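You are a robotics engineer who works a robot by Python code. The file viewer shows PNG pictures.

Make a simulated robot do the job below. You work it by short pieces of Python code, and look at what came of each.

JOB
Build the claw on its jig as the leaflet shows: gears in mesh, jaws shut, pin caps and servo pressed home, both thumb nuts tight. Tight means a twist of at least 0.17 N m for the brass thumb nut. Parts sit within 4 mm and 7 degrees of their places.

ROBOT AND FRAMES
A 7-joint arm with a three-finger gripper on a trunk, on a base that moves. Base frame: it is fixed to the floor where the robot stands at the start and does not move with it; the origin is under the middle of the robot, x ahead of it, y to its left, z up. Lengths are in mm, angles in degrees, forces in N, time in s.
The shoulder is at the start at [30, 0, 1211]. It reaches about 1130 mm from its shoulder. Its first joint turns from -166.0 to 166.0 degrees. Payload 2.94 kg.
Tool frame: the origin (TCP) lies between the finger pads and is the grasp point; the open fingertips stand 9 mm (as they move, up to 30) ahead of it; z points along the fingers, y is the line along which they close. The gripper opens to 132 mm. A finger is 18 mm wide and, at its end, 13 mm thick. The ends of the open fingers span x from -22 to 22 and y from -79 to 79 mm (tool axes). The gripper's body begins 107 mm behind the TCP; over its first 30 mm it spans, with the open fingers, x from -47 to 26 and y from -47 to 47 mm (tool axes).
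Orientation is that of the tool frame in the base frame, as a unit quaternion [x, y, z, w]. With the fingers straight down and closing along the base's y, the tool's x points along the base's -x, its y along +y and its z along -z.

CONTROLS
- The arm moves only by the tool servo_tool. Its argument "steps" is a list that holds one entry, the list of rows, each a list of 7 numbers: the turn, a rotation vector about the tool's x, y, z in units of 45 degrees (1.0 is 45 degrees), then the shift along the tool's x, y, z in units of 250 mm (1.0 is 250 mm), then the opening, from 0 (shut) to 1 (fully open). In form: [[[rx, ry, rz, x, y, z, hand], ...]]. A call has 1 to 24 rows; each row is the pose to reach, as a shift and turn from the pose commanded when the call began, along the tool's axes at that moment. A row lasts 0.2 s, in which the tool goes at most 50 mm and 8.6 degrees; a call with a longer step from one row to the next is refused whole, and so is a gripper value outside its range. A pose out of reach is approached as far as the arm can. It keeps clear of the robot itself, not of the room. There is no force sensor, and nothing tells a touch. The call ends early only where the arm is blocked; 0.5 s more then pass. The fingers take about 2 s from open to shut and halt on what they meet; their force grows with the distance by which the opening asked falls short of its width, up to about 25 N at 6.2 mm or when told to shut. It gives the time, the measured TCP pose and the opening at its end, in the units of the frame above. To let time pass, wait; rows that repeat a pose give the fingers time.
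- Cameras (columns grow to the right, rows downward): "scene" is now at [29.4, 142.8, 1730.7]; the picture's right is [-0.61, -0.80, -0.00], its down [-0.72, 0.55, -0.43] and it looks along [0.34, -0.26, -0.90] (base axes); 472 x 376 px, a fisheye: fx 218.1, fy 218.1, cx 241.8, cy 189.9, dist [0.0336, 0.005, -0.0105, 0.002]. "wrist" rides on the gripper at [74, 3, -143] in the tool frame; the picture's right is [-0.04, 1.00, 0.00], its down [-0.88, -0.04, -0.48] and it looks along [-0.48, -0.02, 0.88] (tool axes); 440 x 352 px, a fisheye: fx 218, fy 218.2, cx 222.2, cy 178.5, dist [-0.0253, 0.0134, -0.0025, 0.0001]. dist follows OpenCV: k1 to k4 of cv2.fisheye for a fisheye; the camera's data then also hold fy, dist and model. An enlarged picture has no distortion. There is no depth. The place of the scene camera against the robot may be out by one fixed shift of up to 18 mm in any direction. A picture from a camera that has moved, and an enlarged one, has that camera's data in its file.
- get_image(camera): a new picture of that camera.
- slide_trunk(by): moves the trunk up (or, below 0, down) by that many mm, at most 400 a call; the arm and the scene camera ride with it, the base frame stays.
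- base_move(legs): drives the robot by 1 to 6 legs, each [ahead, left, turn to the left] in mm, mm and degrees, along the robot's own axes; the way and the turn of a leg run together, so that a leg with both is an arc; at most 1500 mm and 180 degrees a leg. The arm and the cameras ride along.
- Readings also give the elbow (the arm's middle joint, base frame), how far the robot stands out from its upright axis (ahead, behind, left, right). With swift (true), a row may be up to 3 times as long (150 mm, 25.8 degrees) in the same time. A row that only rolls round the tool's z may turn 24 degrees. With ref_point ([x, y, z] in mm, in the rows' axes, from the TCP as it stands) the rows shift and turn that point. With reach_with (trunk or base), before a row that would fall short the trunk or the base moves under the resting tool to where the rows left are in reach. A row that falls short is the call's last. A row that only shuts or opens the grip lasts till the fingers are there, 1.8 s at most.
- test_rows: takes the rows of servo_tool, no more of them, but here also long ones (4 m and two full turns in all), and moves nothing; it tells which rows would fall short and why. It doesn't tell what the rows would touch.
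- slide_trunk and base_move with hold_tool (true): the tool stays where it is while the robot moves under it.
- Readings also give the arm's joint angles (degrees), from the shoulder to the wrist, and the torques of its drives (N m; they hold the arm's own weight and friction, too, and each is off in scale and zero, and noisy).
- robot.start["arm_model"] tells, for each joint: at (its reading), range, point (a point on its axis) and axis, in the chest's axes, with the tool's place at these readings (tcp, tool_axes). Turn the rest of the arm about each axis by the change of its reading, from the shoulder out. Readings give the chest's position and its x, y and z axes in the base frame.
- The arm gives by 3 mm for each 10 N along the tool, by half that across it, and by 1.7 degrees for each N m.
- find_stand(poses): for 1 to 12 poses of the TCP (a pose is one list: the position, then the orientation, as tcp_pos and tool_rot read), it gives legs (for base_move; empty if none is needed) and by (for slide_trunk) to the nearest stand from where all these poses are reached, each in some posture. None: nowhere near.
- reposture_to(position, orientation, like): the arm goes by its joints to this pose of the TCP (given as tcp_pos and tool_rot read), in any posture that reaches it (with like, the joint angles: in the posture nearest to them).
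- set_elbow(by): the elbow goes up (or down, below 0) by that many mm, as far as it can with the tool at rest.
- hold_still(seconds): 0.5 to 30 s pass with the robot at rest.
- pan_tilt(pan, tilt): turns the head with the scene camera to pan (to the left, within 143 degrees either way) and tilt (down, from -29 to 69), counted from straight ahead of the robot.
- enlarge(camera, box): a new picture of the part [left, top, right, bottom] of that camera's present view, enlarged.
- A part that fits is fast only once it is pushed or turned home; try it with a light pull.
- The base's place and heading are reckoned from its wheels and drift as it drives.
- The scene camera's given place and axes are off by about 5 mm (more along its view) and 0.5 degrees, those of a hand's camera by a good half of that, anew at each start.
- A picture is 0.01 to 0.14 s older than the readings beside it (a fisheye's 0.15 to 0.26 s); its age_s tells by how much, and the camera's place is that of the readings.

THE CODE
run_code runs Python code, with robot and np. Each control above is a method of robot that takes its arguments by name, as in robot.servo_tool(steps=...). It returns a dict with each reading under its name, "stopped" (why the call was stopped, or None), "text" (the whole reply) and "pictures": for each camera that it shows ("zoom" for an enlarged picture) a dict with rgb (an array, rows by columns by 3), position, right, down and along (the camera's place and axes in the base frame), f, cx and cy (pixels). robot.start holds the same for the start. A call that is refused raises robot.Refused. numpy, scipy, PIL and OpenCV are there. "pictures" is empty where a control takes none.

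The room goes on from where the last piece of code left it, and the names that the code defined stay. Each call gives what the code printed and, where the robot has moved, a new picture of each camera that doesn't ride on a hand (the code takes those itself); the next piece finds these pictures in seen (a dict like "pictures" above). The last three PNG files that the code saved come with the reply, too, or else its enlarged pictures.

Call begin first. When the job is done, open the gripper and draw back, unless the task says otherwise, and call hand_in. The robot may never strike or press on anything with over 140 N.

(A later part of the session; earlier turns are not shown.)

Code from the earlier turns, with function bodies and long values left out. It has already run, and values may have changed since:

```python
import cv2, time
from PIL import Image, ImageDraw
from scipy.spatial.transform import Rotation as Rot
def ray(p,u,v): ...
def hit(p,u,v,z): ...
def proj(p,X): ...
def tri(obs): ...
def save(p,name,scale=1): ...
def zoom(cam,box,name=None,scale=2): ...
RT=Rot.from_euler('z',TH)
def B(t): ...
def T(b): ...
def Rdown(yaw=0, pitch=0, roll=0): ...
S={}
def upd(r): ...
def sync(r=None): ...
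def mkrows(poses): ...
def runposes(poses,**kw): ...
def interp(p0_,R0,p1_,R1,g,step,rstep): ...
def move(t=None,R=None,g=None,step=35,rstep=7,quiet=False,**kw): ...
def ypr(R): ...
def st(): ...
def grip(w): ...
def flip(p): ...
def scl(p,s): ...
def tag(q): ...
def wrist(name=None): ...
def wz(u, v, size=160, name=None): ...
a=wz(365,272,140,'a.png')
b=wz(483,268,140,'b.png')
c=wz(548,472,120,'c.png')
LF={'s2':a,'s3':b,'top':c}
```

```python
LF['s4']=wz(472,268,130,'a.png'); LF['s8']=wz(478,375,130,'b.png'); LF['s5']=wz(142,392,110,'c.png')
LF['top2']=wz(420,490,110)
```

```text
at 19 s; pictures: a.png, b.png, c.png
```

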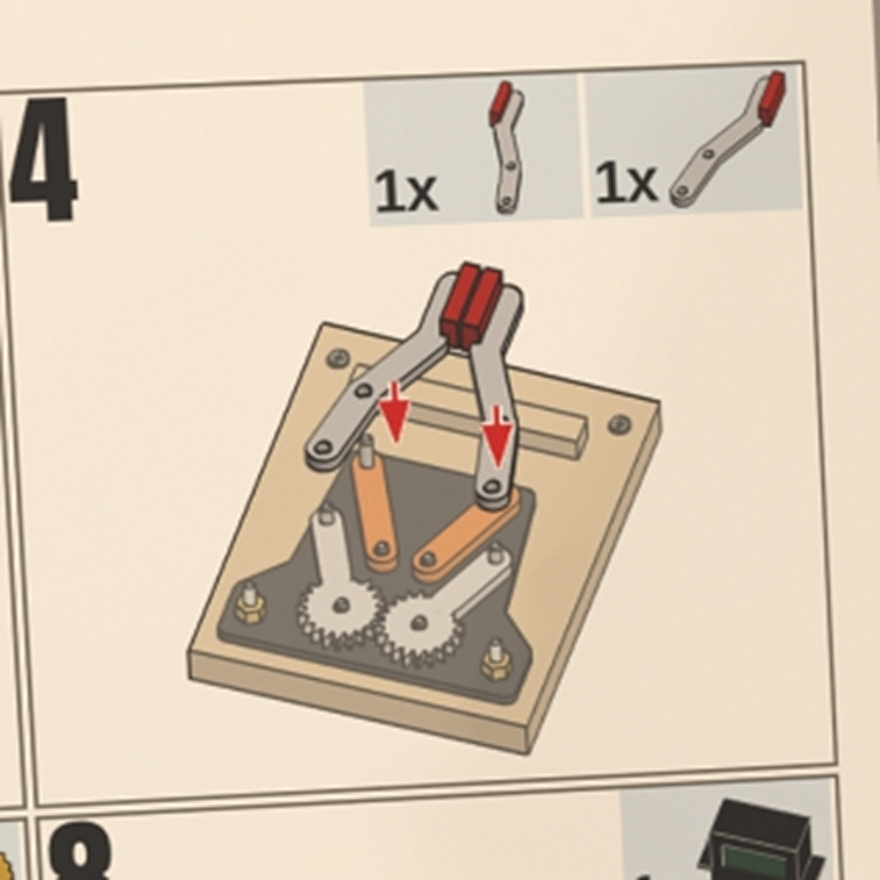

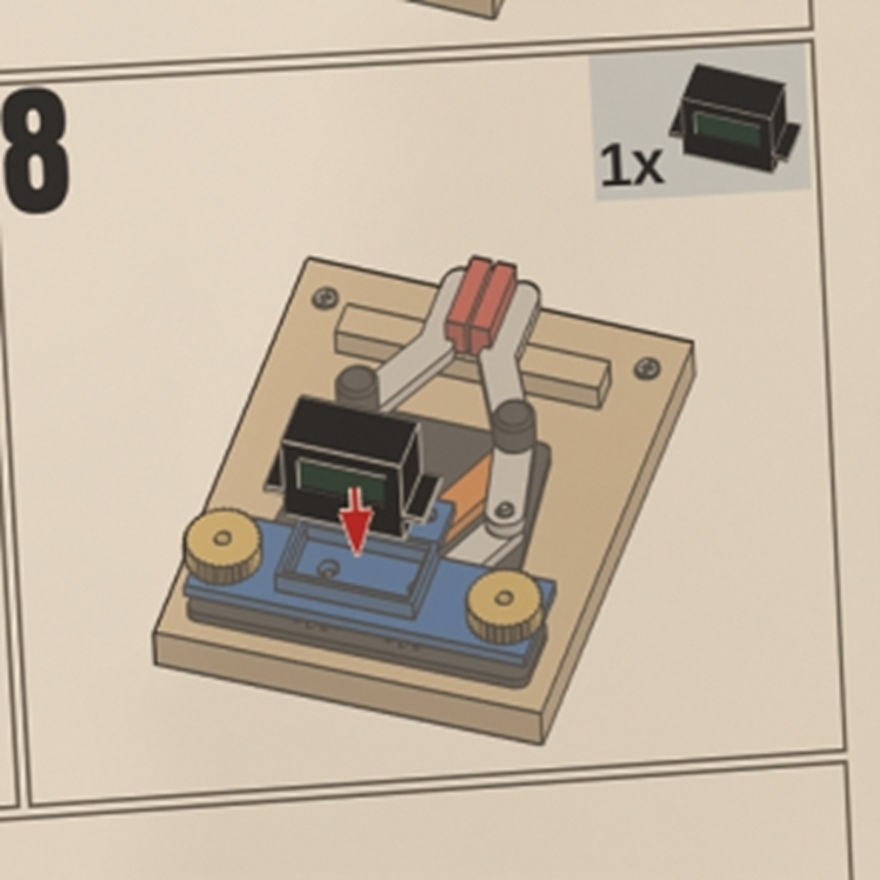

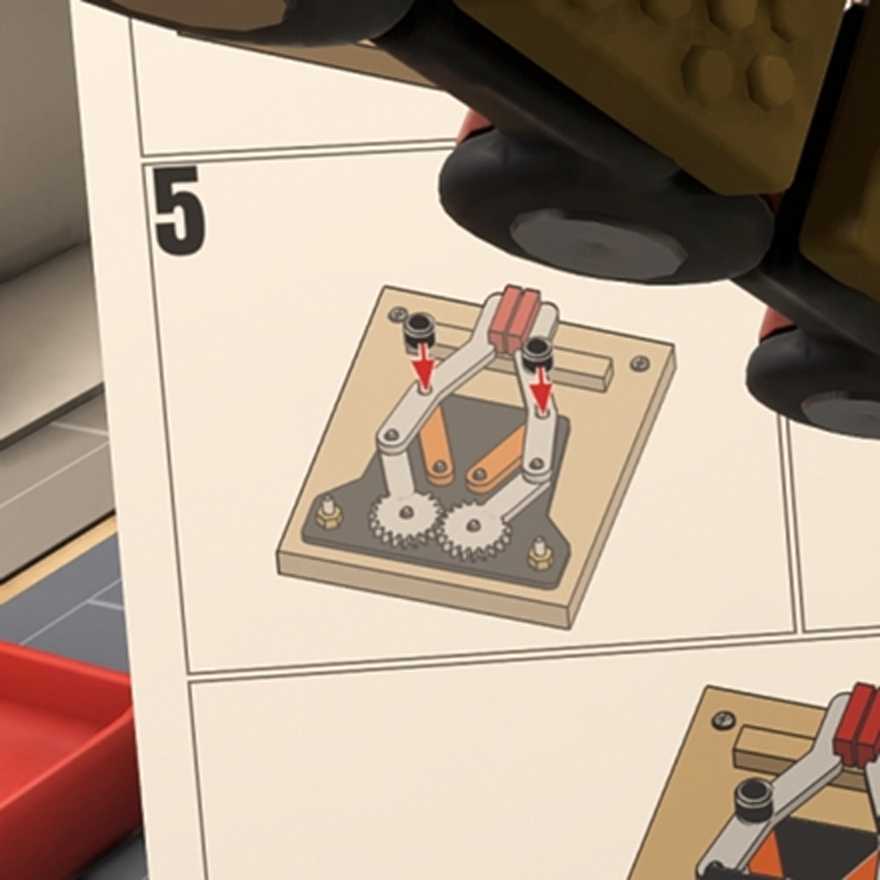

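```python
move([680,-560,1220],Rdown(10,-20))
move([930,-640,1220],Rdown(0,0))
pw=wrist('a.png')
```

```text
t 20.8 tcpT [ 677.52 -557.25 1222.2 ] err [-2.48  2.75  2.2 ] ypr [ 10.33 -20.24  -0.28] w 131.8 q [17.5, 12.6, 40.0, 81.7, 19.5, 28.5, -43.7]
t 23.3 tcpT [ 884.49 -627.1  1222.8 ] err [-45.51  12.9    2.8 ] ypr [ 1.97 -3.54  0.32] w 131.8 q [15.4, 75.5, 0.2, 19.3, 1.6, 81.3, -17.6]
at 23 s; pictures: scene, a.png
```

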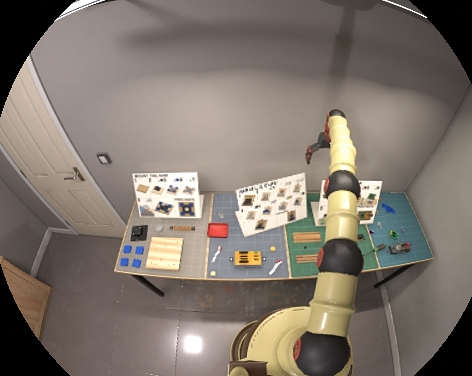

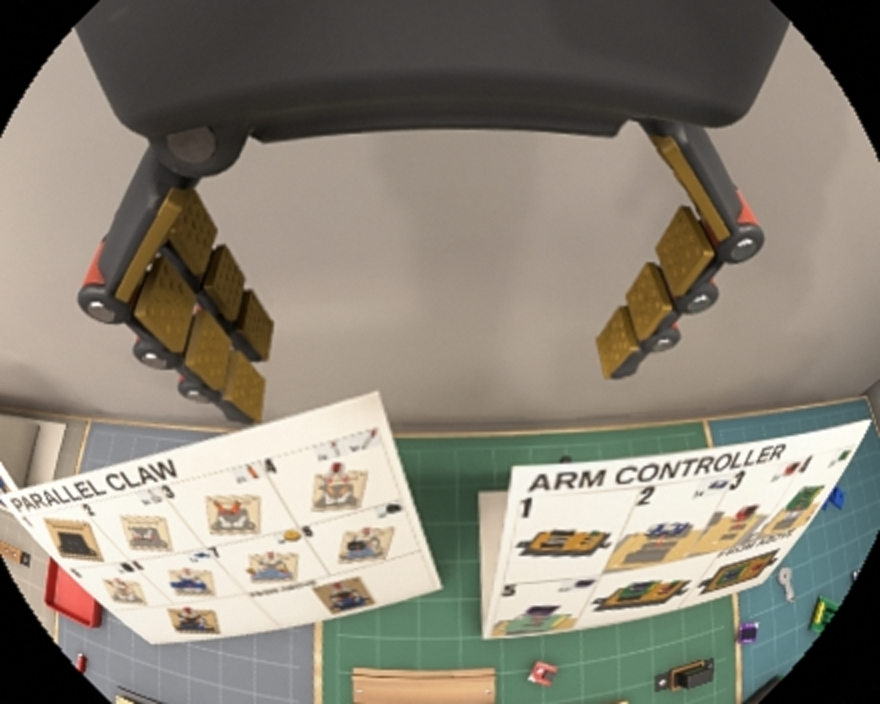

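```python
print(S['r']['text'])
for n,(u,v) in dict(cap=(565,460),back=(450,434),back2=(700,424),foot=(480,492),ctl=(511,465),ctr=(868,422),cltr=(378,391)).items():
    print(n,T(hit(pw,u,v,800)),T(hit(pw,u,v,1050)))
z=wz(540,465,160,'a.png')
```

```text
time: 23.3
tcp_pos: [1032.7, -330.3, 1222.8]
tool_rot: [-0.17, 0.985, 0.008, 0.03]
gripper_width: 131.8
joint angles: [15.4, 75.5, 0.2, 19.3, 1.6, 81.3, -17.6]
joint torques: [-0.11, -56.37, -23.97, -15.97, 0.04, 0.2, -0.14]
elbow: [592.3, -355.9, 1492.3]
out of reach, approached as far as the arm can: row 7 (row 7: the arm is stretched; short by 17.0 mm and 1.0 degrees)
joints allow a turn about the tool's z of: [190.0, -150.0]
trunk travel left (down, up): [-479.0, 61.0]
robot x, y, heading: [120.1, -379.4, 17.6]
stands out: [925.0, 294.0, 270.0, 316.0]
chest position: [131.2, -378.2, 1419.4]
chest axes: [[0.9535, 0.3013, -0.0073], [-0.3013, 0.9535, 0.0009], [0.0072, 0.0013, 1.0]]
head pan, tilt: [0.0, 49.9]
cap [ 965.81 -801.82  800.  ] [ 892.8  -723.85 1050.  ]
back [1010.45 -645.39  800.  ] [ 917.5 -637.3 1050. ]
back2 [ 1001.77 -1038.04   800.  ] [ 912.7  -854.54 1050.  ]
foot [ 927.73 -682.46  800.  ] [ 871.73 -657.81 1050.  ]
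ctl [ 963.26 -725.84  800.  ] [ 891.39 -681.81 1050.  ]
ctr [  952.11 -1517.58   800.  ] [  885.22 -1119.84  1050.  ]
cltr [1077.14 -543.8   800.  ] [ 954.4  -581.09 1050.  ]
at 23 s; pictures: a.png
```

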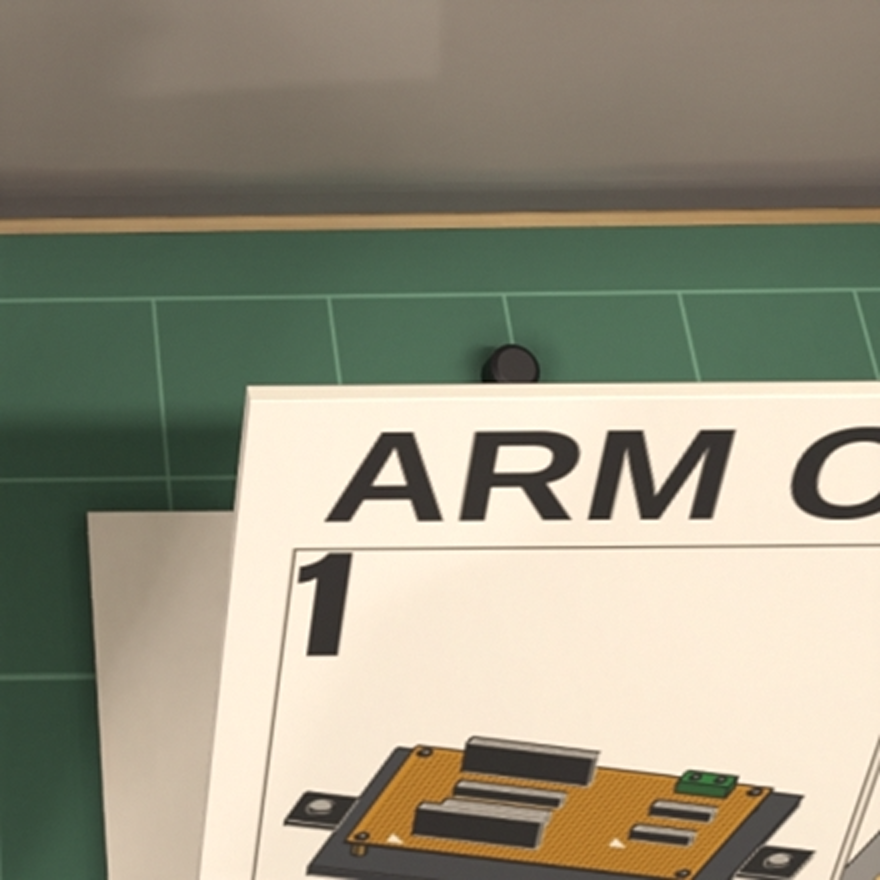

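```python
def runposes(poses,**kw):
    for i in range(0,len(poses),24):
        ch=poses[i:i+24]
        r=robot.servo_tool(steps=[mkrows(ch)],**kw); upd(r)
        S['cpos'],S['crot'],S['grip']=ch[-1][0].copy(),ch[-1][1],ch[-1][2]
        if r['stopped'] or 'out of reach' in r['text'] or 'short' in r['text']:
            print('STOPPED',r['stopped']); print(r['text']); S['cpos']=S['pos'].copy(); S['crot']=S['rot']
            raise RuntimeError('stopped')
    return r
sync()
move([650,-640,1220],Rdown(0))
def basemove(dx=0,dy=0,turn=0,**kw):
    r=robot.base_move(legs=[[dx,dy,turn]],**kw); sync(r); 
    b=r['robot x, y, heading']; print('base T',T([b[0],b[1],0]),b[2],r['stopped']); st(); return r
def trunk(by,**kw):
    r=robot.slide_trunk(by=by,**kw); sync(r); print('chest',r['chest position'],r['stopped']); st(); return r
basemove(0,-450)
move([760,-1280,1220],Rdown(0,0))
pw=wrist('a.png')
```

```text
t 26.6 tcpT [ 644.36 -636.64 1221.3 ] err [-5.64  3.36  1.3 ] ypr [ 0.12 -0.08 -0.24] w 131.8 q [21.2, 24.1, 34.0, 70.6, -0.1, 50.9, -21.3]
base T [  -1.73 -853.74    0.  ] 17.4 None
t 30.1 tcpT [  642.74 -1095.84  1220.6 ] err [0. 0. 0.] ypr [-0.22  0.02 -0.11] w 131.8 q [21.2, 24.2, 33.9, 70.5, -0.1, 51.0, -21.3]
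t 32.7 tcpT [  763.67 -1280.13  1220.1 ] err [ 3.67 -0.13  0.1 ] ypr [-0.22  0.02 -0.11] w 131.8 q [29.9, 63.7, 10.1, 30.2, 0.0, 75.5, -30.0]
at 33 s; pictures: scene, a.png
```

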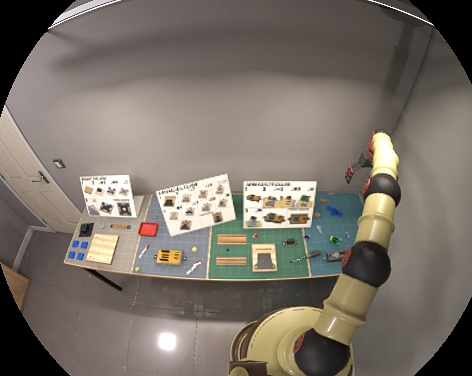

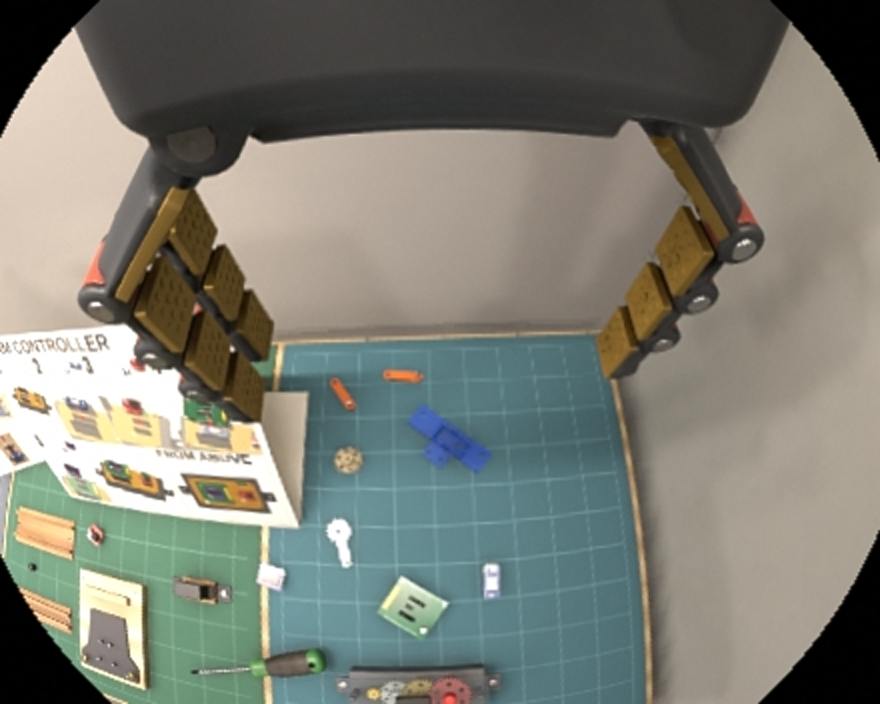

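```python
for n,(u,v) in dict(l1=(343,393),l2=(403,376),bridge=(450,440),cookie=(348,460),gear=(340,531),servo=(200,590),leafcorner=(300,527),foot=(307,392),corner=(605,335)).items():
    print(n,T(hit(pw,u,v,800)))
z=wz(385,420,170,'a.png'); z=wz(340,540,100,'b.png')
```

```text
l1 [  923.92 -1159.77   800.  ]
l2 [  947.08 -1245.42   800.  ]
bridge [  850.16 -1306.31   800.  ]
cookie [  826.63 -1169.37   800.  ]
gear [  730.62 -1159.1    800.  ]
servo [ 632.16 -956.91  800.  ]
leafcorner [  734.3  -1105.11   800.  ]
foot [  926.81 -1106.26   800.  ]
corner [ 1000.7  -1561.85   800.  ]
at 33 s; pictures: a.png, b.png
```

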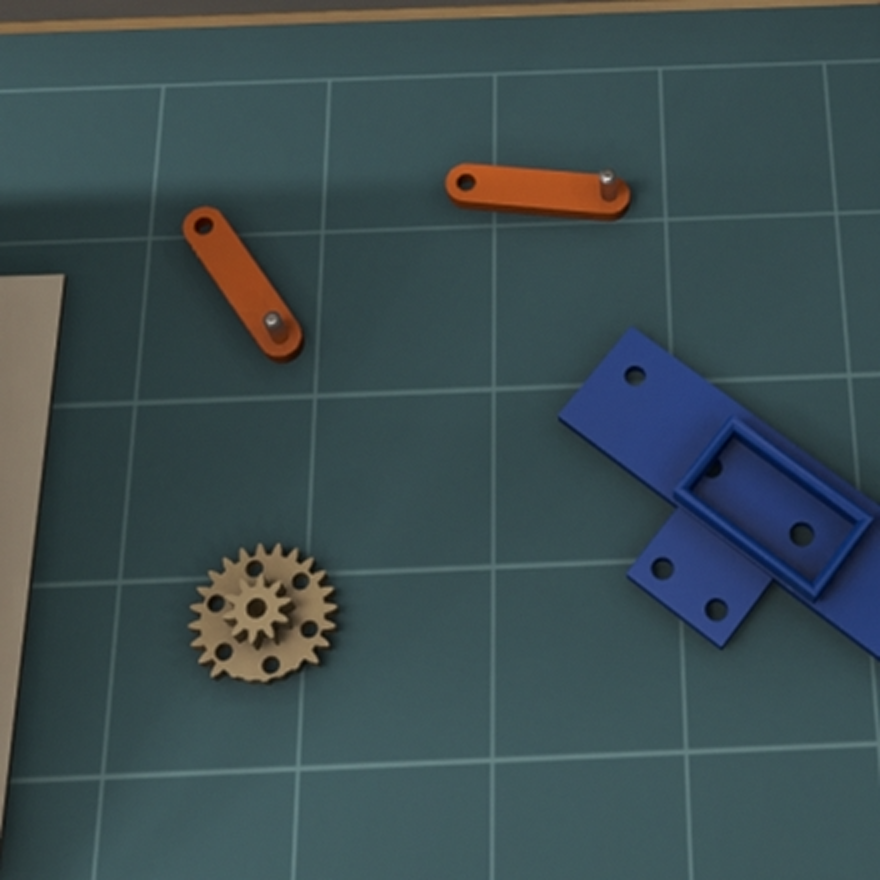

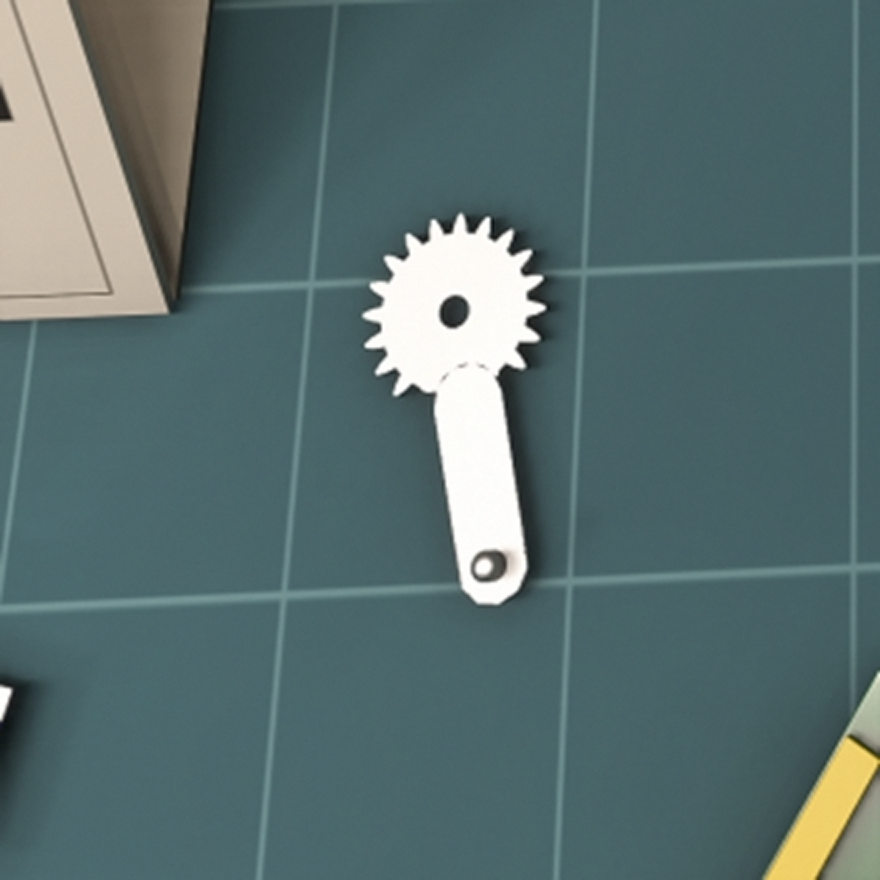

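```python
move([540,-795,1220],Rdown(0,0))
trunk(-230)
move([530,-795,900],Rdown(0,0))
pw=wrist('a.png')
```

```text
t 37.1 tcpT [ 542.1 -794.3 1219.1] err [ 2.1  0.7 -0.9] ypr [ 0.01  0.04 -0.23] w 131.8 q [-7.0, 5.2, 41.7, 92.8, -0.3, 40.0, 7.1]
chest [264.3, -811.3, 1441.2] None
t 38.6 tcpT [ 541.99 -794.99 1213.3 ] err [0. 0. 0.] ypr [ 0.01 -0.08 -0.24] w 131.8 q [-7.0, 7.1, 40.8, 93.8, -0.3, 38.0, 7.1]
t 41.0 tcpT [ 531.5  -793.34  900.3 ] err [1.5  1.66 0.3 ] ypr [-0.11 -0.02  0.11] w 131.8 q [-7.1, 40.3, 51.5, 75.4, 0.4, 12.5, 6.6]
at 41 s; pictures: scene, a.png
```

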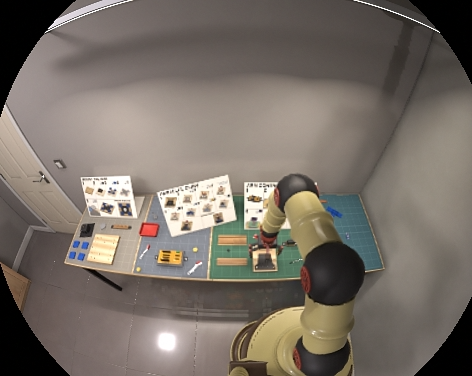

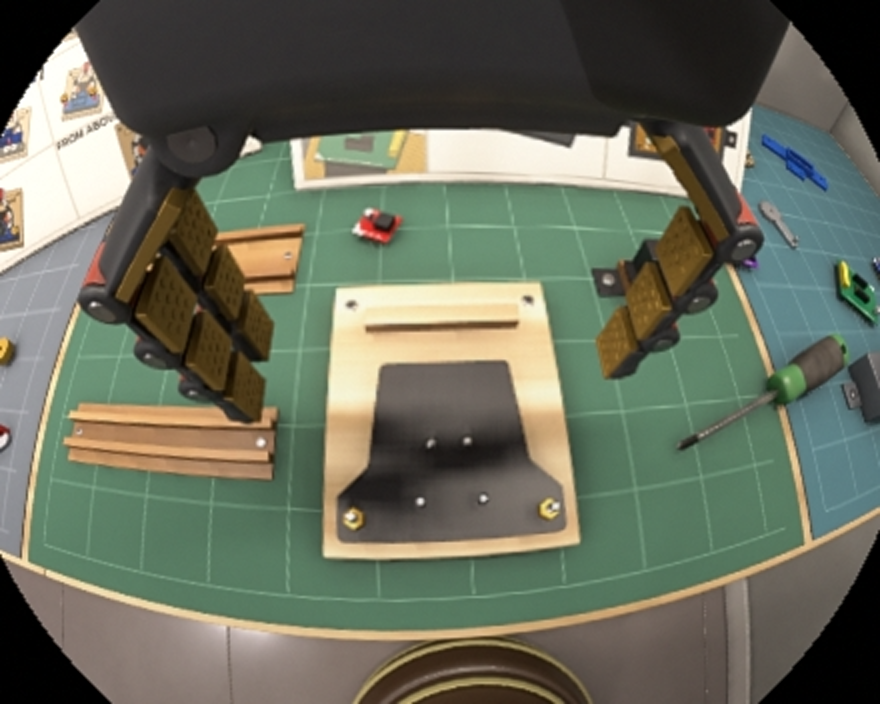

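```python
print(S['r']['text'])
move([530,-795,1150],Rdown(0,0))
r=robot.slide_trunk(by=-100); print(r['text']); sync(r)
```

```text
time: 41.0
tcp_pos: [746.5, -595.5, 900.3]
tool_rot: [-0.152, 0.988, 0.001, 0.0]
gripper_width: 131.8
joint angles: [-7.1, 40.3, 51.5, 75.4, 0.4, 12.5, 6.6]
joint torques: [-0.01, -37.29, -15.35, -4.54, -0.53, 0.18, 0.19]
elbow: [620.9, -655.7, 1566.9]
joints allow a turn about the tool's z of: [160.0, -180.0]
trunk travel left (down, up): [-506.0, 34.0]
robot x, y, heading: [256.5, -814.2, 17.4]
stands out: [583.0, 294.0, 274.0, 270.0]
chest position: [265.4, -809.8, 1441.9]
chest axes: [[0.9545, 0.2981, -0.0054], [-0.2981, 0.9545, -0.0017], [0.0047, 0.0032, 1.0]]
head pan, tilt: [0.0, 49.9]
t 43.7 tcpT [ 527.84 -793.97 1149.9 ] err [-2.16  1.03 -0.1 ] ypr [-0.11  0.1   0.13] w 131.8 q [-7.2, 11.1, 44.1, 94.3, 0.3, 30.2, 6.8]
time: 45.5
tcp_pos: [742.9, -595.5, 1050.1]
tool_rot: [-0.152, 0.988, 0.001, -0.001]
gripper_width: 131.8
joint angles: [-7.1, 10.8, 45.1, 93.4, 0.3, 30.4, 6.8]
joint torques: [1.11, -31.24, -18.26, -9.23, 0.07, 0.02, -0.06]
elbow: [513.1, -701.3, 1655.7]
trunk travel left (down, up): [-406.0, 134.0]
robot x, y, heading: [256.5, -814.2, 17.4]
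stands out: [585.0, 294.0, 273.0, 270.0]
chest position: [262.2, -811.7, 1343.8]
chest axes: [[0.9545, 0.2981, -0.0042], [-0.2981, 0.9545, -0.0014], [0.0036, 0.0026, 1.0]]
head pan, tilt: [0.0, 49.9]
at 45 s; pictures: scene
```

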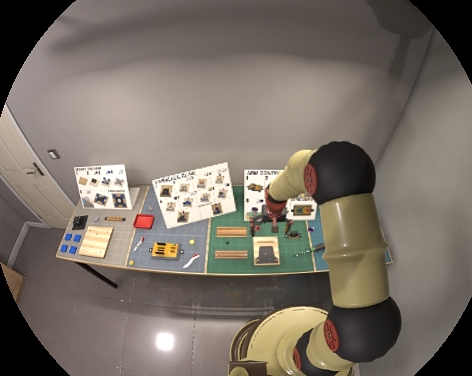

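```python
def trunk(by,**kw):
    z0=S['r']['chest position'][2]
    r=robot.slide_trunk(by=by,**kw); sync(r); print('chest',r['chest position'],r['stopped']); st()
    if abs(r['chest position'][2]-z0-by)>10: print(r['text']); raise RuntimeError('trunk')
    return r
trunk(-130)
move([520,-795,890],Rdown(0,0))
robot.hold_still(seconds=0.5)
pw=wrist('a.png')
z=wz(450,470,280,'b.png')
print(robot.get_image(camera='wrist')['text'])
```

```text
chest [262.5, -812.4, 1213.1] None
t 47.8 tcpT [ 527.87 -793.87  920.3 ] err [0. 0. 0.] ypr [-0.11  0.1   0.13] w 131.8 q [-7.1, 10.5, 45.7, 92.9, 0.3, 30.7, 6.8]
t 48.5 tcpT [ 523.17 -794.79  888.9 ] err [ 3.17  0.21 -1.1 ] ypr [-0.11  0.1   0.13] w 131.8 q [-7.1, 12.6, 47.4, 92.5, 0.3, 27.2, 6.7]
taken
at 49 s; pictures: scene, a.png, b.png
```

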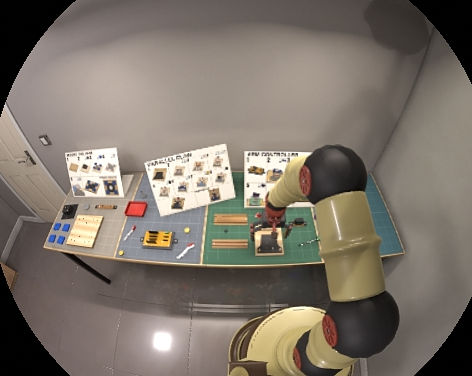

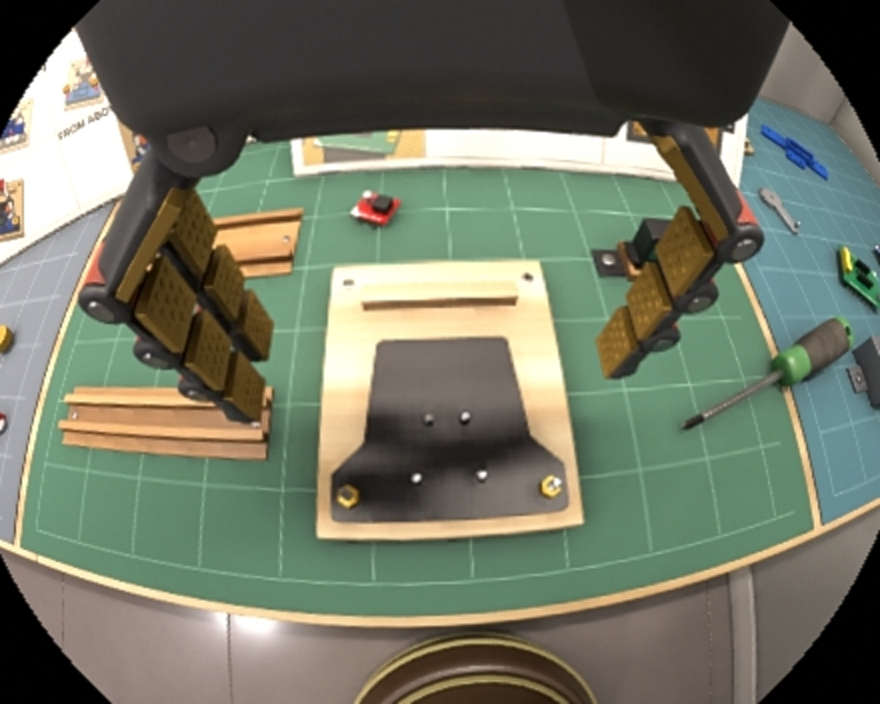

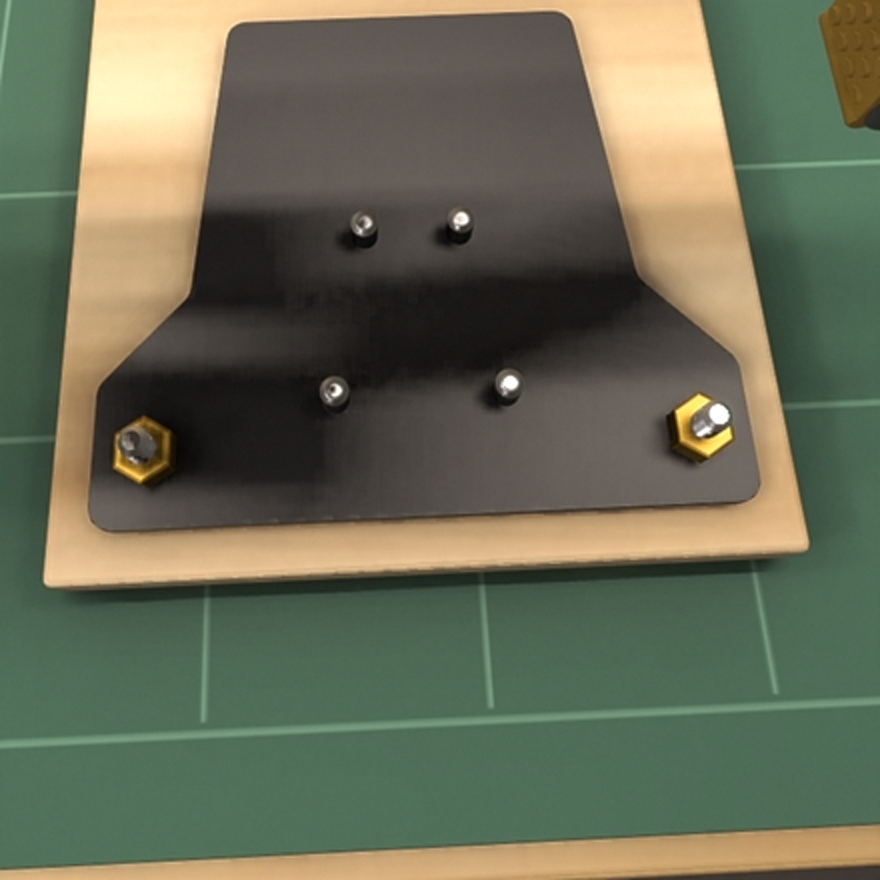

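```python
def rd():
    return upd(robot.hold_still(seconds=0.5))
def goto(t,R=None,tol=0.5,rtol=0.25,n=4,g=None,step=35,verbose=True):
    R=S['crot'] if R is None else R
    t=np.array(t,float)
    move(t,R,g=g,step=step,quiet=True)
    for i in range(n):
        e=t-T(S['pos']); er=(R*S['rot'].inv()).as_rotvec()
        if np.abs(e).max()<tol and np.degrees(np.linalg.norm(er))<rtol: break
        Rc=Rot.from_rotvec(er*0.7)*S['crot'] if np.degrees(np.linalg.norm(er))>=rtol else S['crot']
        move(T(S['cpos'])+np.clip(e,-6,6)*0.9,Rc,quiet=True)
        if verbose>1: print('  e',t-T(S['pos']))
    if verbose: print('t',S['r']['time'],'at',T(S['pos']),'e',T(S['pos'])-t,'ypr',ypr(S['rot']),'w',S['w'])
CAL=[]
def calview():
    rd()
    v=[wrist()]
    for (u,vv) in [(300,560),(580,560),(440,260),(440,470)]:
        v.append(wz(u,vv,280))
    CAL.append(v)
calview()
for t,R in [([520,-795,860],Rdown(0,0)),([560,-795,960],Rdown(0,15)),([540,-795,880],Rdown(45,0)),([540,-795,880],Rdown(90,0)),([540,-795,930],Rdown(60,0,15)),([540,-795,880],Rdown(-45,0)),([540,-795,880],Rdown(-90,0)),([540,-795,930],Rdown(-50,10,-15)),([500,-795,900],Rdown(0,-20)),([560,-795,890],Rdown(0,20))]:
    goto(t,R,verbose=2); calview()
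```

```text
e [ 0.38 -0.28 -2.2 ]
  e [-0.95 -0.17  1.2 ]
  e [ 1.5  -1.37  0.1 ]
  e [-0.13  2.08 -1.7 ]
t 53.1 at [ 520.13 -797.08  861.7 ] e [ 0.13 -2.08  1.7 ] ypr [-0.11  0.1   0.13] w 131.8
  e [-1.31 -0.38  0.6 ]
  e [-0.77 -0.34  0.2 ]
  e [ 1.38 -0.19 -0.1 ]
  e [-0.11  0.08  1.7 ]
t 57.3 at [ 560.11 -795.08  958.3 ] e [ 0.11 -0.08 -1.7 ] ypr [ 0.19 15.1   0.15] w 131.8
  e [-0.21  1.63  0.4 ]
  e [-0.29 -1.28  0.7 ]
  e [ 0.07 -0.45 -0.6 ]
  e [-0.02 -0.42 -0.6 ]
t 61.7 at [ 540.02 -794.58  880.6 ] e [0.02 0.42 0.6 ] ypr [45.33  0.04  0.16] w 131.8
  e [-1.69 -0.73  0.3 ]
  e [ 1.78 -0.05 -0.1 ]
  e [-0.52 -1.   -0.6 ]
  e [0.06 0.5  0.5 ]
t 66.0 at [ 539.94 -795.5   879.5 ] e [-0.06 -0.5  -0.5 ] ypr [89.81 -0.07 -0.09] w 131.8
  e [ 1.2  -1.54 -1.4 ]
  e [-1.22 -0.88  0.8 ]
  e [ 0.47  0.47 -1.1 ]
  e [-0.98  0.51 -0.1 ]
t 70.2 at [ 540.98 -795.51  930.1 ] e [ 0.98 -0.51  0.1 ] ypr [ 59.99  -0.24 -14.93] w 131.8
  e [-1.72  1.48  0.6 ]
  e [ 0.76 -1.93  0.5 ]
  e [ 0.1  -0.36 -0.2 ]
  e [ 0.58 -0.19 -0.1 ]
t 76.7 at [ 539.42 -794.81  880.1 ] e [-0.58  0.19  0.1 ] ypr [-44.78   0.17   0.2 ] w 131.8
  e [ 0.97 -1.26 -0.6 ]
  e [-0.69  0.11  0.7 ]
  e [-0.96 -0.75  0.7 ]
  e [ 1.08  0.07 -0.6 ]
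t 81.1 at [ 538.92 -795.07  880.6 ] e [-1.08 -0.07  0.6 ] ypr [-90.19   0.18   0.44] w 131.8
  e [-0.24 -0.46  2.3 ]
  e [-0.2   0.68 -0.1 ]
  e [-0.93 -0.97 -1.  ]
  e [ 1.45  0.58 -0.6 ]
t 85.6 at [ 538.55 -795.58  930.6 ] e [-1.45 -0.58  0.6 ] ypr [-50.03  10.29  15.04] w 131.8
  e [-0.97 -0.01 -0.6 ]
  e [ 0.06 -1.07  0.3 ]
  e [-0.41  0.76 -0.3 ]
  e [ 1.57 -0.6   1.1 ]
t 90.6 at [ 498.43 -794.4   898.9 ] e [-1.57  0.6  -1.1 ] ypr [  0.19 -19.91  -0.2 ] w 131.8
  e [ 1.38 -0.5   1.  ]
  e [-0.02  0.68 -0.1 ]
  e [-0.71 -0.15  1.  ]
  e [-0.33  0.04  0.7 ]
t 94.7 at [ 560.33 -795.04  889.3 ] e [ 0.33 -0.04 -0.7 ] ypr [ 0.   20.31 -0.24] w 131.8
at 95 s; pictures: scene, 179_zoom.png, 180_zoom.png, 181_zoom.png
```

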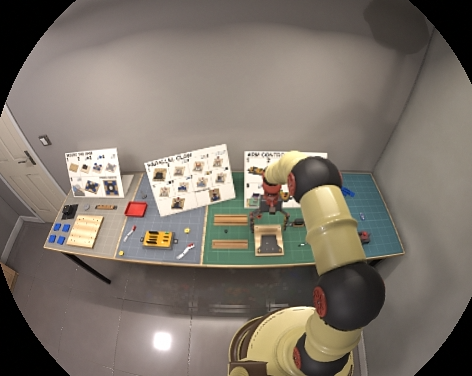

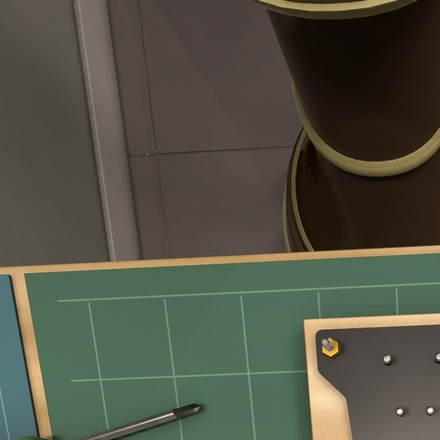

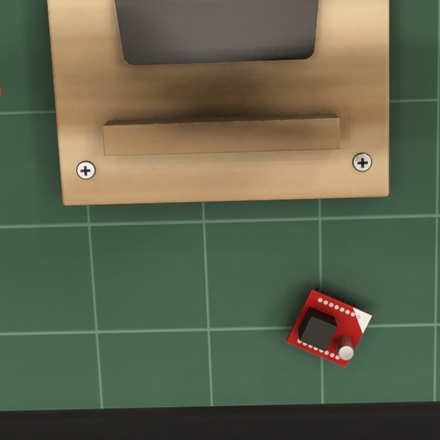

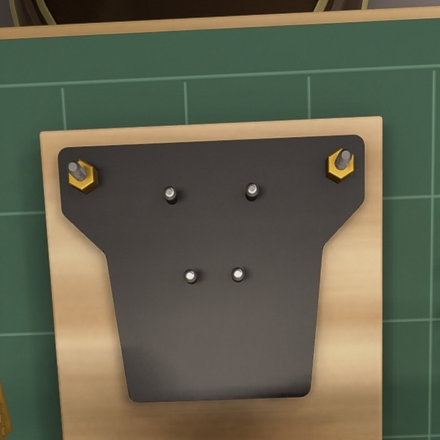

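```python
def projN(p,X):
    d=np.asarray(X,float)-np.array(p['position'])
    c0=d@np.array(p['right']);c1=d@np.array(p['down']);c2=d@np.array(p['along'])
    fy=p.get('fy',p['f'])
    if p.get('model')=='fisheye':
        r=np.hypot(c0,c1)+1e-12; th=np.arctan2(r,c2); k=p['dist']
        s=th*(1+k[0]*th**2+k[1]*th**4+k[2]*th**6+k[3]*th**8)/r
        return np.stack([p['cx']+p['f']*c0*s,p['cy']+fy*c1*s],-1)
    c2=np.maximum(c2,1e-3)
    return np.stack([p['cx']+p['f']*c0/c2,p['cy']+fy*c1/c2],-1)
MT=RT.as_matrix()
def ortho(p,cx,cy,z,half=60,res=0.15,name=None,ticks=10):
    n=int(round(2*half/res)); a=(np.arange(n)-(n-1)/2)*res
    Y,X=np.meshgrid(cy-a,cx-a)   # rows: x decreasing ; cols: y decreasing
    P=np.stack([X,Y,np.full_like(X,z)],-1)@MT.T
    uv=projN(p,P).astype(np.float32)
    im=cv2.remap(p['rgb'],uv[...,0],uv[...,1],cv2.INTER_LINEAR)
    if name:
        I=Image.fromarray(im); d=ImageDraw.Draw(I)
        for x in np.arange(np.ceil((cx-half)/ticks)*ticks,cx+half,ticks):
            r=(cx-x)/res+(n-1)/2; d.line([0,r,10,r],fill=(255,0,255)); d.text((12,r-5),'%d'%x,fill=(255,0,255))
        for y in np.arange(np.ceil((cy-half)/ticks)*ticks,cy+half,ticks):
            c=(cy-y)/res+(n-1)/2; d.line([c,0,c,10],fill=(255,0,255)); d.text((c-12,12),'%d'%y,fill=(255,0,255))
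        I.save(name)
    return im
ortho(CAL[0][0],580,-795,800,220,0.5,'a.png',20)
ortho(CAL[4][0],580,-795,800,220,0.5,'b.png',20)
ortho(CAL[7][0],580,-795,800,220,0.5,'c.png',20)
```

```text
at 95 s; pictures: a.png, b.png, c.png
```

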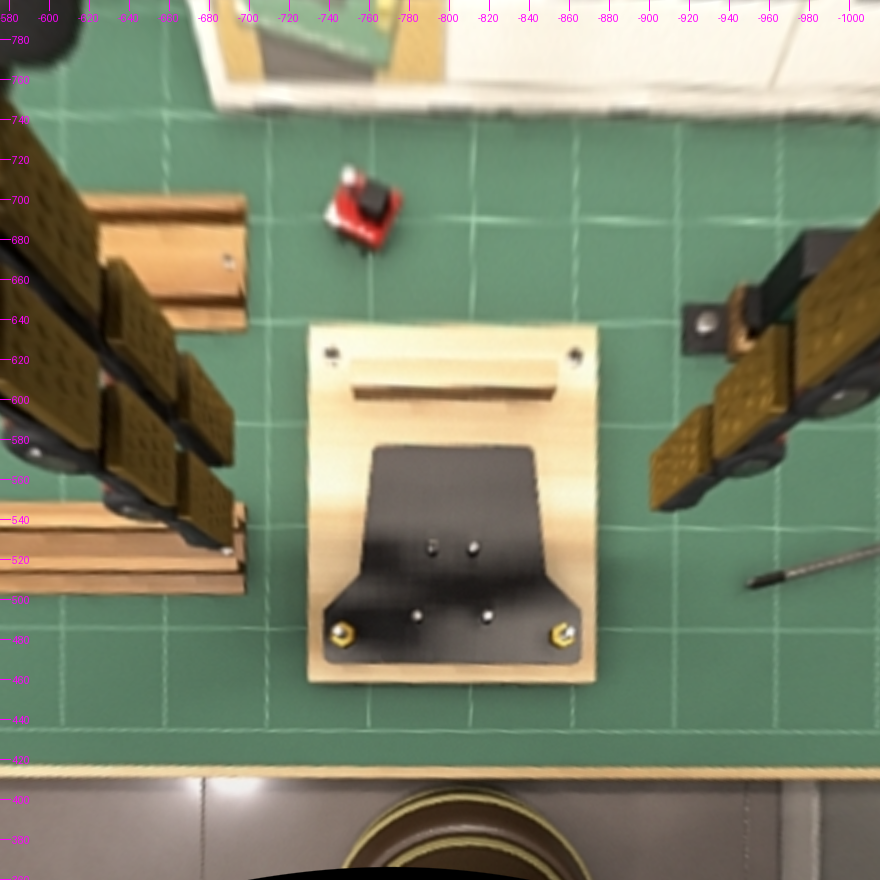

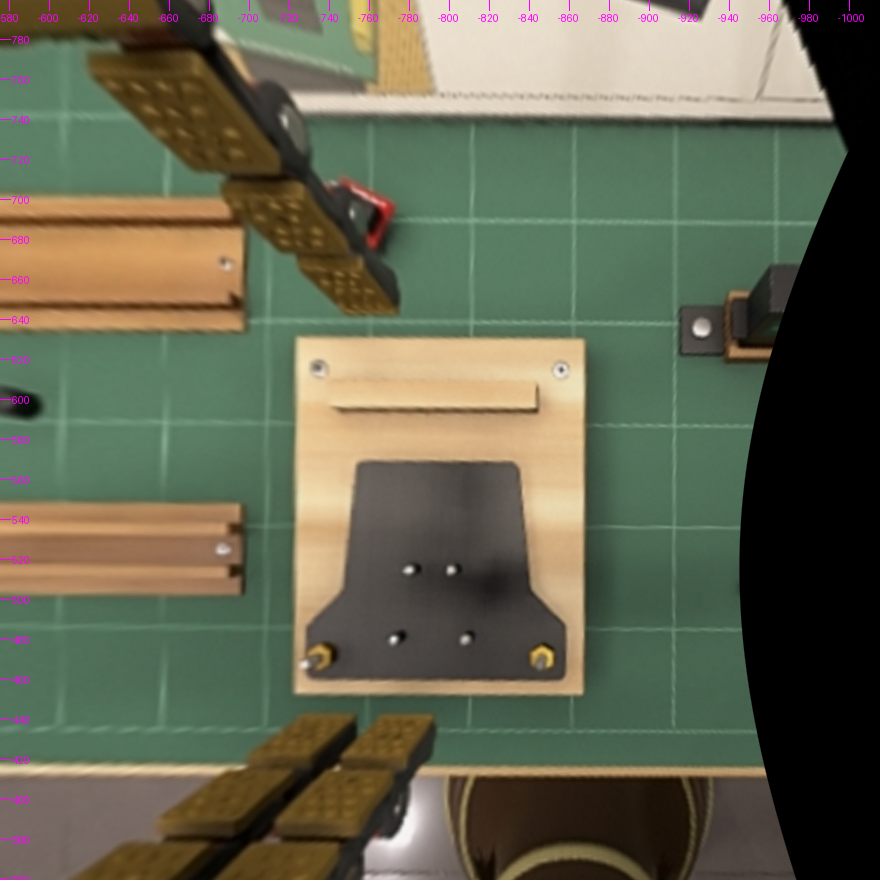

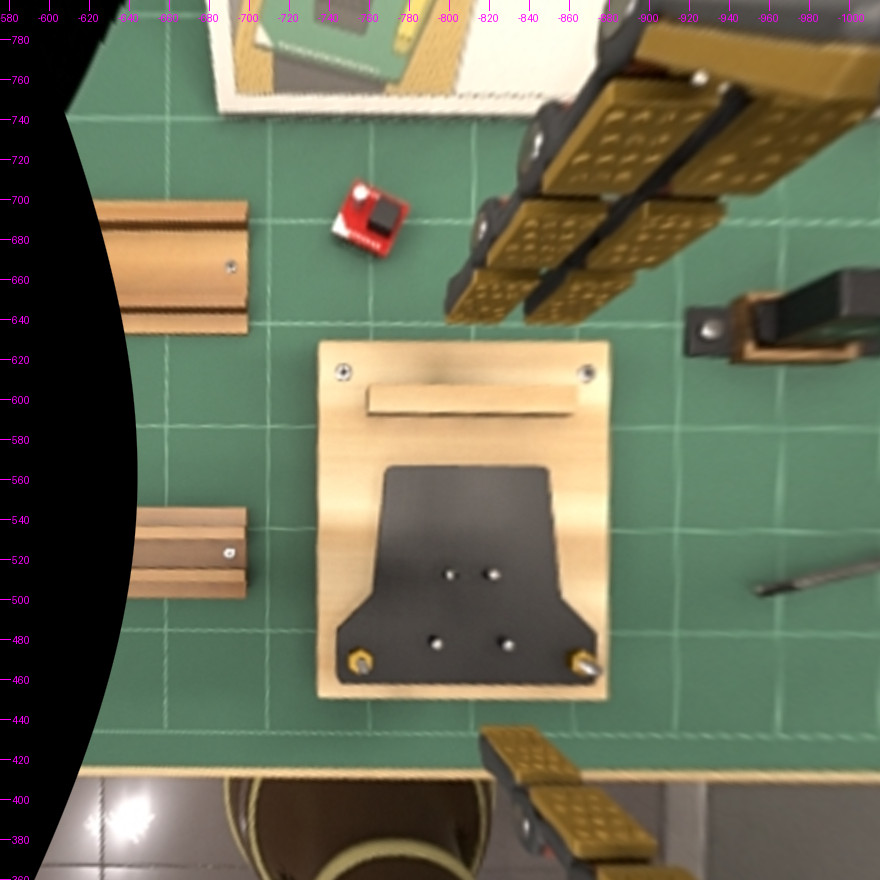

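```python
from scipy.optimize import least_squares
from scipy import ndimage as ndi
def inimg(p,X,m=5):
    uv=projN(p,X); H,W=p['rgb'].shape[:2]
    return np.all((uv[...,0]>m)&(uv[...,0]<W-m)&(uv[...,1]>m)&(uv[...,1]<H-m))
def findcross(p,x,y,z=800,half=9,res=0.15):
    cs=np.array([[x+a,y+b,z] for a in(-half,half) for b in(-half,half)])@MT.T
    if not inimg(p,cs): return None
    im=ortho(p,x,y,z,half,res).astype(float)
    if not np.all((im[...,1]>im[...,0]+8)): return None
    g=im[...,1]; n=g.shape[0]; out=[]
    for ax in (1,0):
        pr=g.mean(ax); f=ndi.gaussian_filter1d(pr,3)-ndi.gaussian_filter1d(pr,14)
        k=np.argmax(f)
        if k<15 or k>n-16 or f[k]<5: return None
        w=np.clip(f[k-10:k+11]-0.3*f[k],0,None); out.append((w*np.arange(k-10,k+11)).sum()/w.sum())
    X=B([x-(out[0]-(n-1)/2)*res,y-(out[1]-(n-1)/2)*res,z])
    return projN(p,X)
OBS=[]
for vi,v in enumerate(CAL):
    for p in v[1:]:
        for i in range(1,6):
            for j in range(-5,6):
                uv=findcross(p,434.5+51*i,-811+51*j)
                if uv is not None: OBS.append((vi,i,j,ray(p,*uv)))
print(len(OBS),np.bincount([o[0] for o in OBS]))
def camR(p): return Rot.from_matrix(np.array([p['right'],p['down'],p['along']]).T)
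for v in CAL[:4]:
    p=v[0]; print(p['trot'].inv().apply(p['position']-p['tpos']),(p['trot'].inv()*camR(p)).as_rotvec(degrees=True), v[1]['position']-p['position'])
```

```text
159 [11  8 19 12 17 19 13 16 21 14  9]
[  74.14    3.38 -143.07] [ 22.73 -21.66 -85.57] [0. 0. 0.]
[  74.24    5.72 -141.96] [ 22.7  -21.66 -85.52] [0. 0. 0.]
[  73.31    3.35 -143.04] [ 22.64 -21.53 -85.58] [0. 0. 0.]
[  73.14    2.03 -143.15] [ 22.5  -21.62 -85.37] [0. 0. 0.]
at 95 s; pictures: none, as the robot has not moved
```

```python
nv=len(CAL)
camdir=[camR(CAL[o[0]][0]).inv().apply(o[3]) for o in OBS]   # rays in camera frame
VI=np.array([o[0] for o in OBS]); IJ=np.array([[o[1],o[2]] for o in OBS],float); CD=np.array(camdir)
def gridpts(g):
    x0,y0,z0,a,sx,sy=g
    loc=np.c_[IJ[:,0]*sx,IJ[:,1]*sy,np.zeros(len(IJ))]
    return B(Rot.from_euler('z',a,degrees=True).apply(loc)+[x0,y0,z0])
def resid(x,use,sp,sr):
    g=x[:6]; dt=x[6:9]; dr=x[9:12]; pv=x[12:].reshape(nv,6); P=gridpts(g); out=[]
    for vi in range(nv):
        p=CAL[vi][0]
        if use=='cam': R0=camR(p); o0=np.array(p['position'])
        else: R0=p['trot']*Rc_nom; o0=p['tpos']+p['trot'].apply(tc_nom)
        R=R0*Rot.from_rotvec(dr+pv[vi,3:],degrees=True); o=o0+R0.apply(dt)+pv[vi,:3]
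        m=VI==vi; d=R.inv().apply(P[m]-o); d/=np.linalg.norm(d,axis=1)[:,None]
        out.append(((d-CD[m])*250/0.1).ravel())
    out+= [(pv[:,:3]/sp).ravel(),(pv[:,3:]/sr).ravel()]
    return np.concatenate(out)
tc_nom=np.mean([v[0]['trot'].inv().apply(v[0]['position']-v[0]['tpos']) for v in CAL],0)
Rc_nom=Rot.concatenate([v[0]['trot'].inv()*camR(v[0]) for v in CAL]).mean()
print(tc_nom,Rc_nom.as_matrix())
SOL={}
for use in('cam','tcp'):
    x0=np.r_[434.5,-811,800,0,51,51,np.zeros(6),np.zeros(6*nv)]
    s=least_squares(resid,x0,args=(use,0.7,0.15),loss='soft_l1'); SOL[use]=s
    print(use,s.cost,s.x[:12]); print(s.x[12:].reshape(nv,6)); print('rms mm',np.std(s.fun[:3*len(OBS)])*0.1)
    print('sd',np.sqrt(np.diag(np.linalg.inv(s.jac.T@s.jac)))[:12])
```

```text
[  73.6     3.54 -142.85] [[ 0.04  0.88 -0.48]
 [-1.    0.04 -0.02]
 [-0.    0.48  0.88]]
cam 25.38898155106118 [ 437.43 -810.23  802.12    0.05   49.46   49.4    -0.11   -0.51    5.7    -0.29    0.05   -0.33]
[[ 0.21 -0.09 -0.37  0.02 -0.01  0.07]
 [ 0.83 -1.14  0.22  0.04 -0.01  0.02]
 [-0.34 -0.4   0.02 -0.02  0.01 -0.01]
 [-0.81  0.37 -0.01 -0.02  0.02 -0.01]
 [-0.13 -0.67  0.08  0.02 -0.04 -0.  ]
 [ 0.18  1.06 -0.01  0.03 -0.04  0.01]
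 [-1.17  0.27 -0.62 -0.02  0.04 -0.08]
 [ 0.56  0.68 -0.53  0.   -0.02  0.  ]
 [-0.28 -0.69  0.4   0.01  0.09 -0.02]
 [ 0.21  0.22  0.65  0.   -0.02 -0.01]
 [ 0.3   0.15  0.1  -0.07 -0.    0.04]]
rms mm 0.02808750768033357
sd [0.91 0.57 1.32 0.2  0.38 0.38 0.46 0.67 2.05 0.05 0.1  0.18]
tcp 25.0578466729665 [ 437.2  -810.63  801.69    0.21   49.59   49.53    0.2    -0.41    5.42   -0.3    -0.02   -0.48]
[[-0.22 -0.41 -0.17  0.08 -0.   -0.03]
 [-0.36  0.6  -0.73  0.08 -0.04 -0.01]
 [-0.   -0.32  0.24 -0.07  0.08 -0.12]
 [ 0.44  0.08  0.13 -0.08  0.01  0.11]
 [ 0.19  0.15  0.14  0.11  0.02 -0.04]
 [-0.62 -0.14 -0.76 -0.04 -0.08  0.11]
 [ 0.54 -0.56  0.27 -0.04 -0.03 -0.01]
 [ 0.11 -0.04 -0.06 -0.1   0.04  0.06]
 [-0.39  0.41 -0.7   0.05 -0.01  0.02]
 [ 0.19 -0.37  0.63  0.    0.06 -0.04]
 [ 0.05  0.87  0.82  0.01 -0.05 -0.03]]
rms mm 0.02805353918285331
sd [0.97 0.51 1.29 0.22 0.43 0.43 0.43 0.64 2.21 0.05 0.11 0.2 ]
at 95 s; pictures: none, as the robot has not moved
```

```python
def resid2(x):
    g=np.r_[x[:4],50,50]; dt=x[4:7]; dr=x[7:10]; pv=x[10:].reshape(nv,6); P=gridpts(g); out=[]
    for vi in range(nv):
        p=CAL[vi][0]
        R0=Rot.concatenate([camR(p),p['trot']*Rc_nom]).mean(); o0=(np.array(p['position'])+p['tpos']+p['trot'].apply(tc_nom))/2
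        R=R0*Rot.from_rotvec(dr+pv[vi,3:],degrees=True); o=o0+R0.apply(dt)+pv[vi,:3]
        m=VI==vi; d=R.inv().apply(P[m]-o); d/=np.linalg.norm(d,axis=1)[:,None]
        out.append(((d-CD[m])*250/0.04).ravel())
    out+= [(pv[:,:3]/0.4).ravel(),(pv[:,3:]/0.06).ravel(),dt/2.5,dr/0.3]
    return np.concatenate(out)
s=least_squares(resid2,np.r_[437,-810.5,802,0,np.zeros(6+6*nv)])
print(s.x[:10],np.sqrt(np.diag(np.linalg.inv(s.jac.T@s.jac)))[:10]); print(s.x[10:].reshape(nv,6))
G0=s.x[:4]; DT=s.x[4:7]; DR=s.x[7:10]
tc=tc_nom+Rc_nom.apply(DT); Rc=Rc_nom*Rot.from_rotvec(DR,degrees=True)
print('cam in tool',tc)
def setpose(p,o,R):
    q=dict(p); M=R.as_matrix(); q['position']=np.array(o,float); q['right'],q['down'],q['along']=M[:,0],M[:,1],M[:,2]; return q
CALP=[]
for vi in range(nv):
    p=CAL[vi][0]; pv=s.x[10:].reshape(nv,6)[vi]
    R0=Rot.concatenate([camR(p),p['trot']*Rc_nom]).mean(); o0=(np.array(p['position'])+p['tpos']+p['trot'].apply(tc_nom))/2
    R=R0*Rot.from_rotvec(DR+pv[3:],degrees=True); o=o0+R0.apply(DT)+pv[:3]
    CALP.append([setpose(q,o,R) for q in CAL[vi]])
print([np.degrees((camR(q)*camR(CAL[0][0]).inv()).magnitude()) for q in CAL[0]])
ortho(CALP[0][4],510,-800,816,70,0.15,'a.png'); ortho(CALP[4][4],510,-800,816,70,0.15,'b.png');ortho(CALP[7][4],510,-800,816,70,0.15,'c.png');
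```

```text
[ 436.08 -810.63  801.98    0.1     0.08   -0.9     2.86   -0.32    0.03   -0.38] [0.17 0.21 0.61 0.08 0.19 0.29 0.56 0.02 0.04 0.07]
[[-0.05 -0.26 -0.32  0.02 -0.    0.02]
 [ 0.18 -0.34 -0.6   0.03 -0.03  0.  ]
 [-0.02 -0.33  0.72 -0.08  0.04 -0.07]
 [-0.24  0.23 -0.1  -0.04 -0.02  0.05]
 [-0.17 -0.34 -0.15  0.11 -0.03 -0.01]
 [ 0.02  0.42  0.03  0.   -0.1   0.07]
 [-0.26 -0.19 -0.36 -0.02  0.04 -0.05]
 [ 0.27  0.24 -0.64  0.02  0.03  0.01]
 [-0.29  0.13  0.24  0.05  0.07 -0.  ]
 [ 0.2  -0.01  0.86 -0.01  0.03 -0.04]
 [ 0.38  0.45  0.32 -0.09 -0.04  0.01]]
cam in tool [  71.45    3.36 -140.77]
[np.float64(0.0), np.float64(0.0), np.float64(0.0), np.float64(0.0), np.float64(0.0)]
at 95 s; pictures: a.png, b.png, c.png
```

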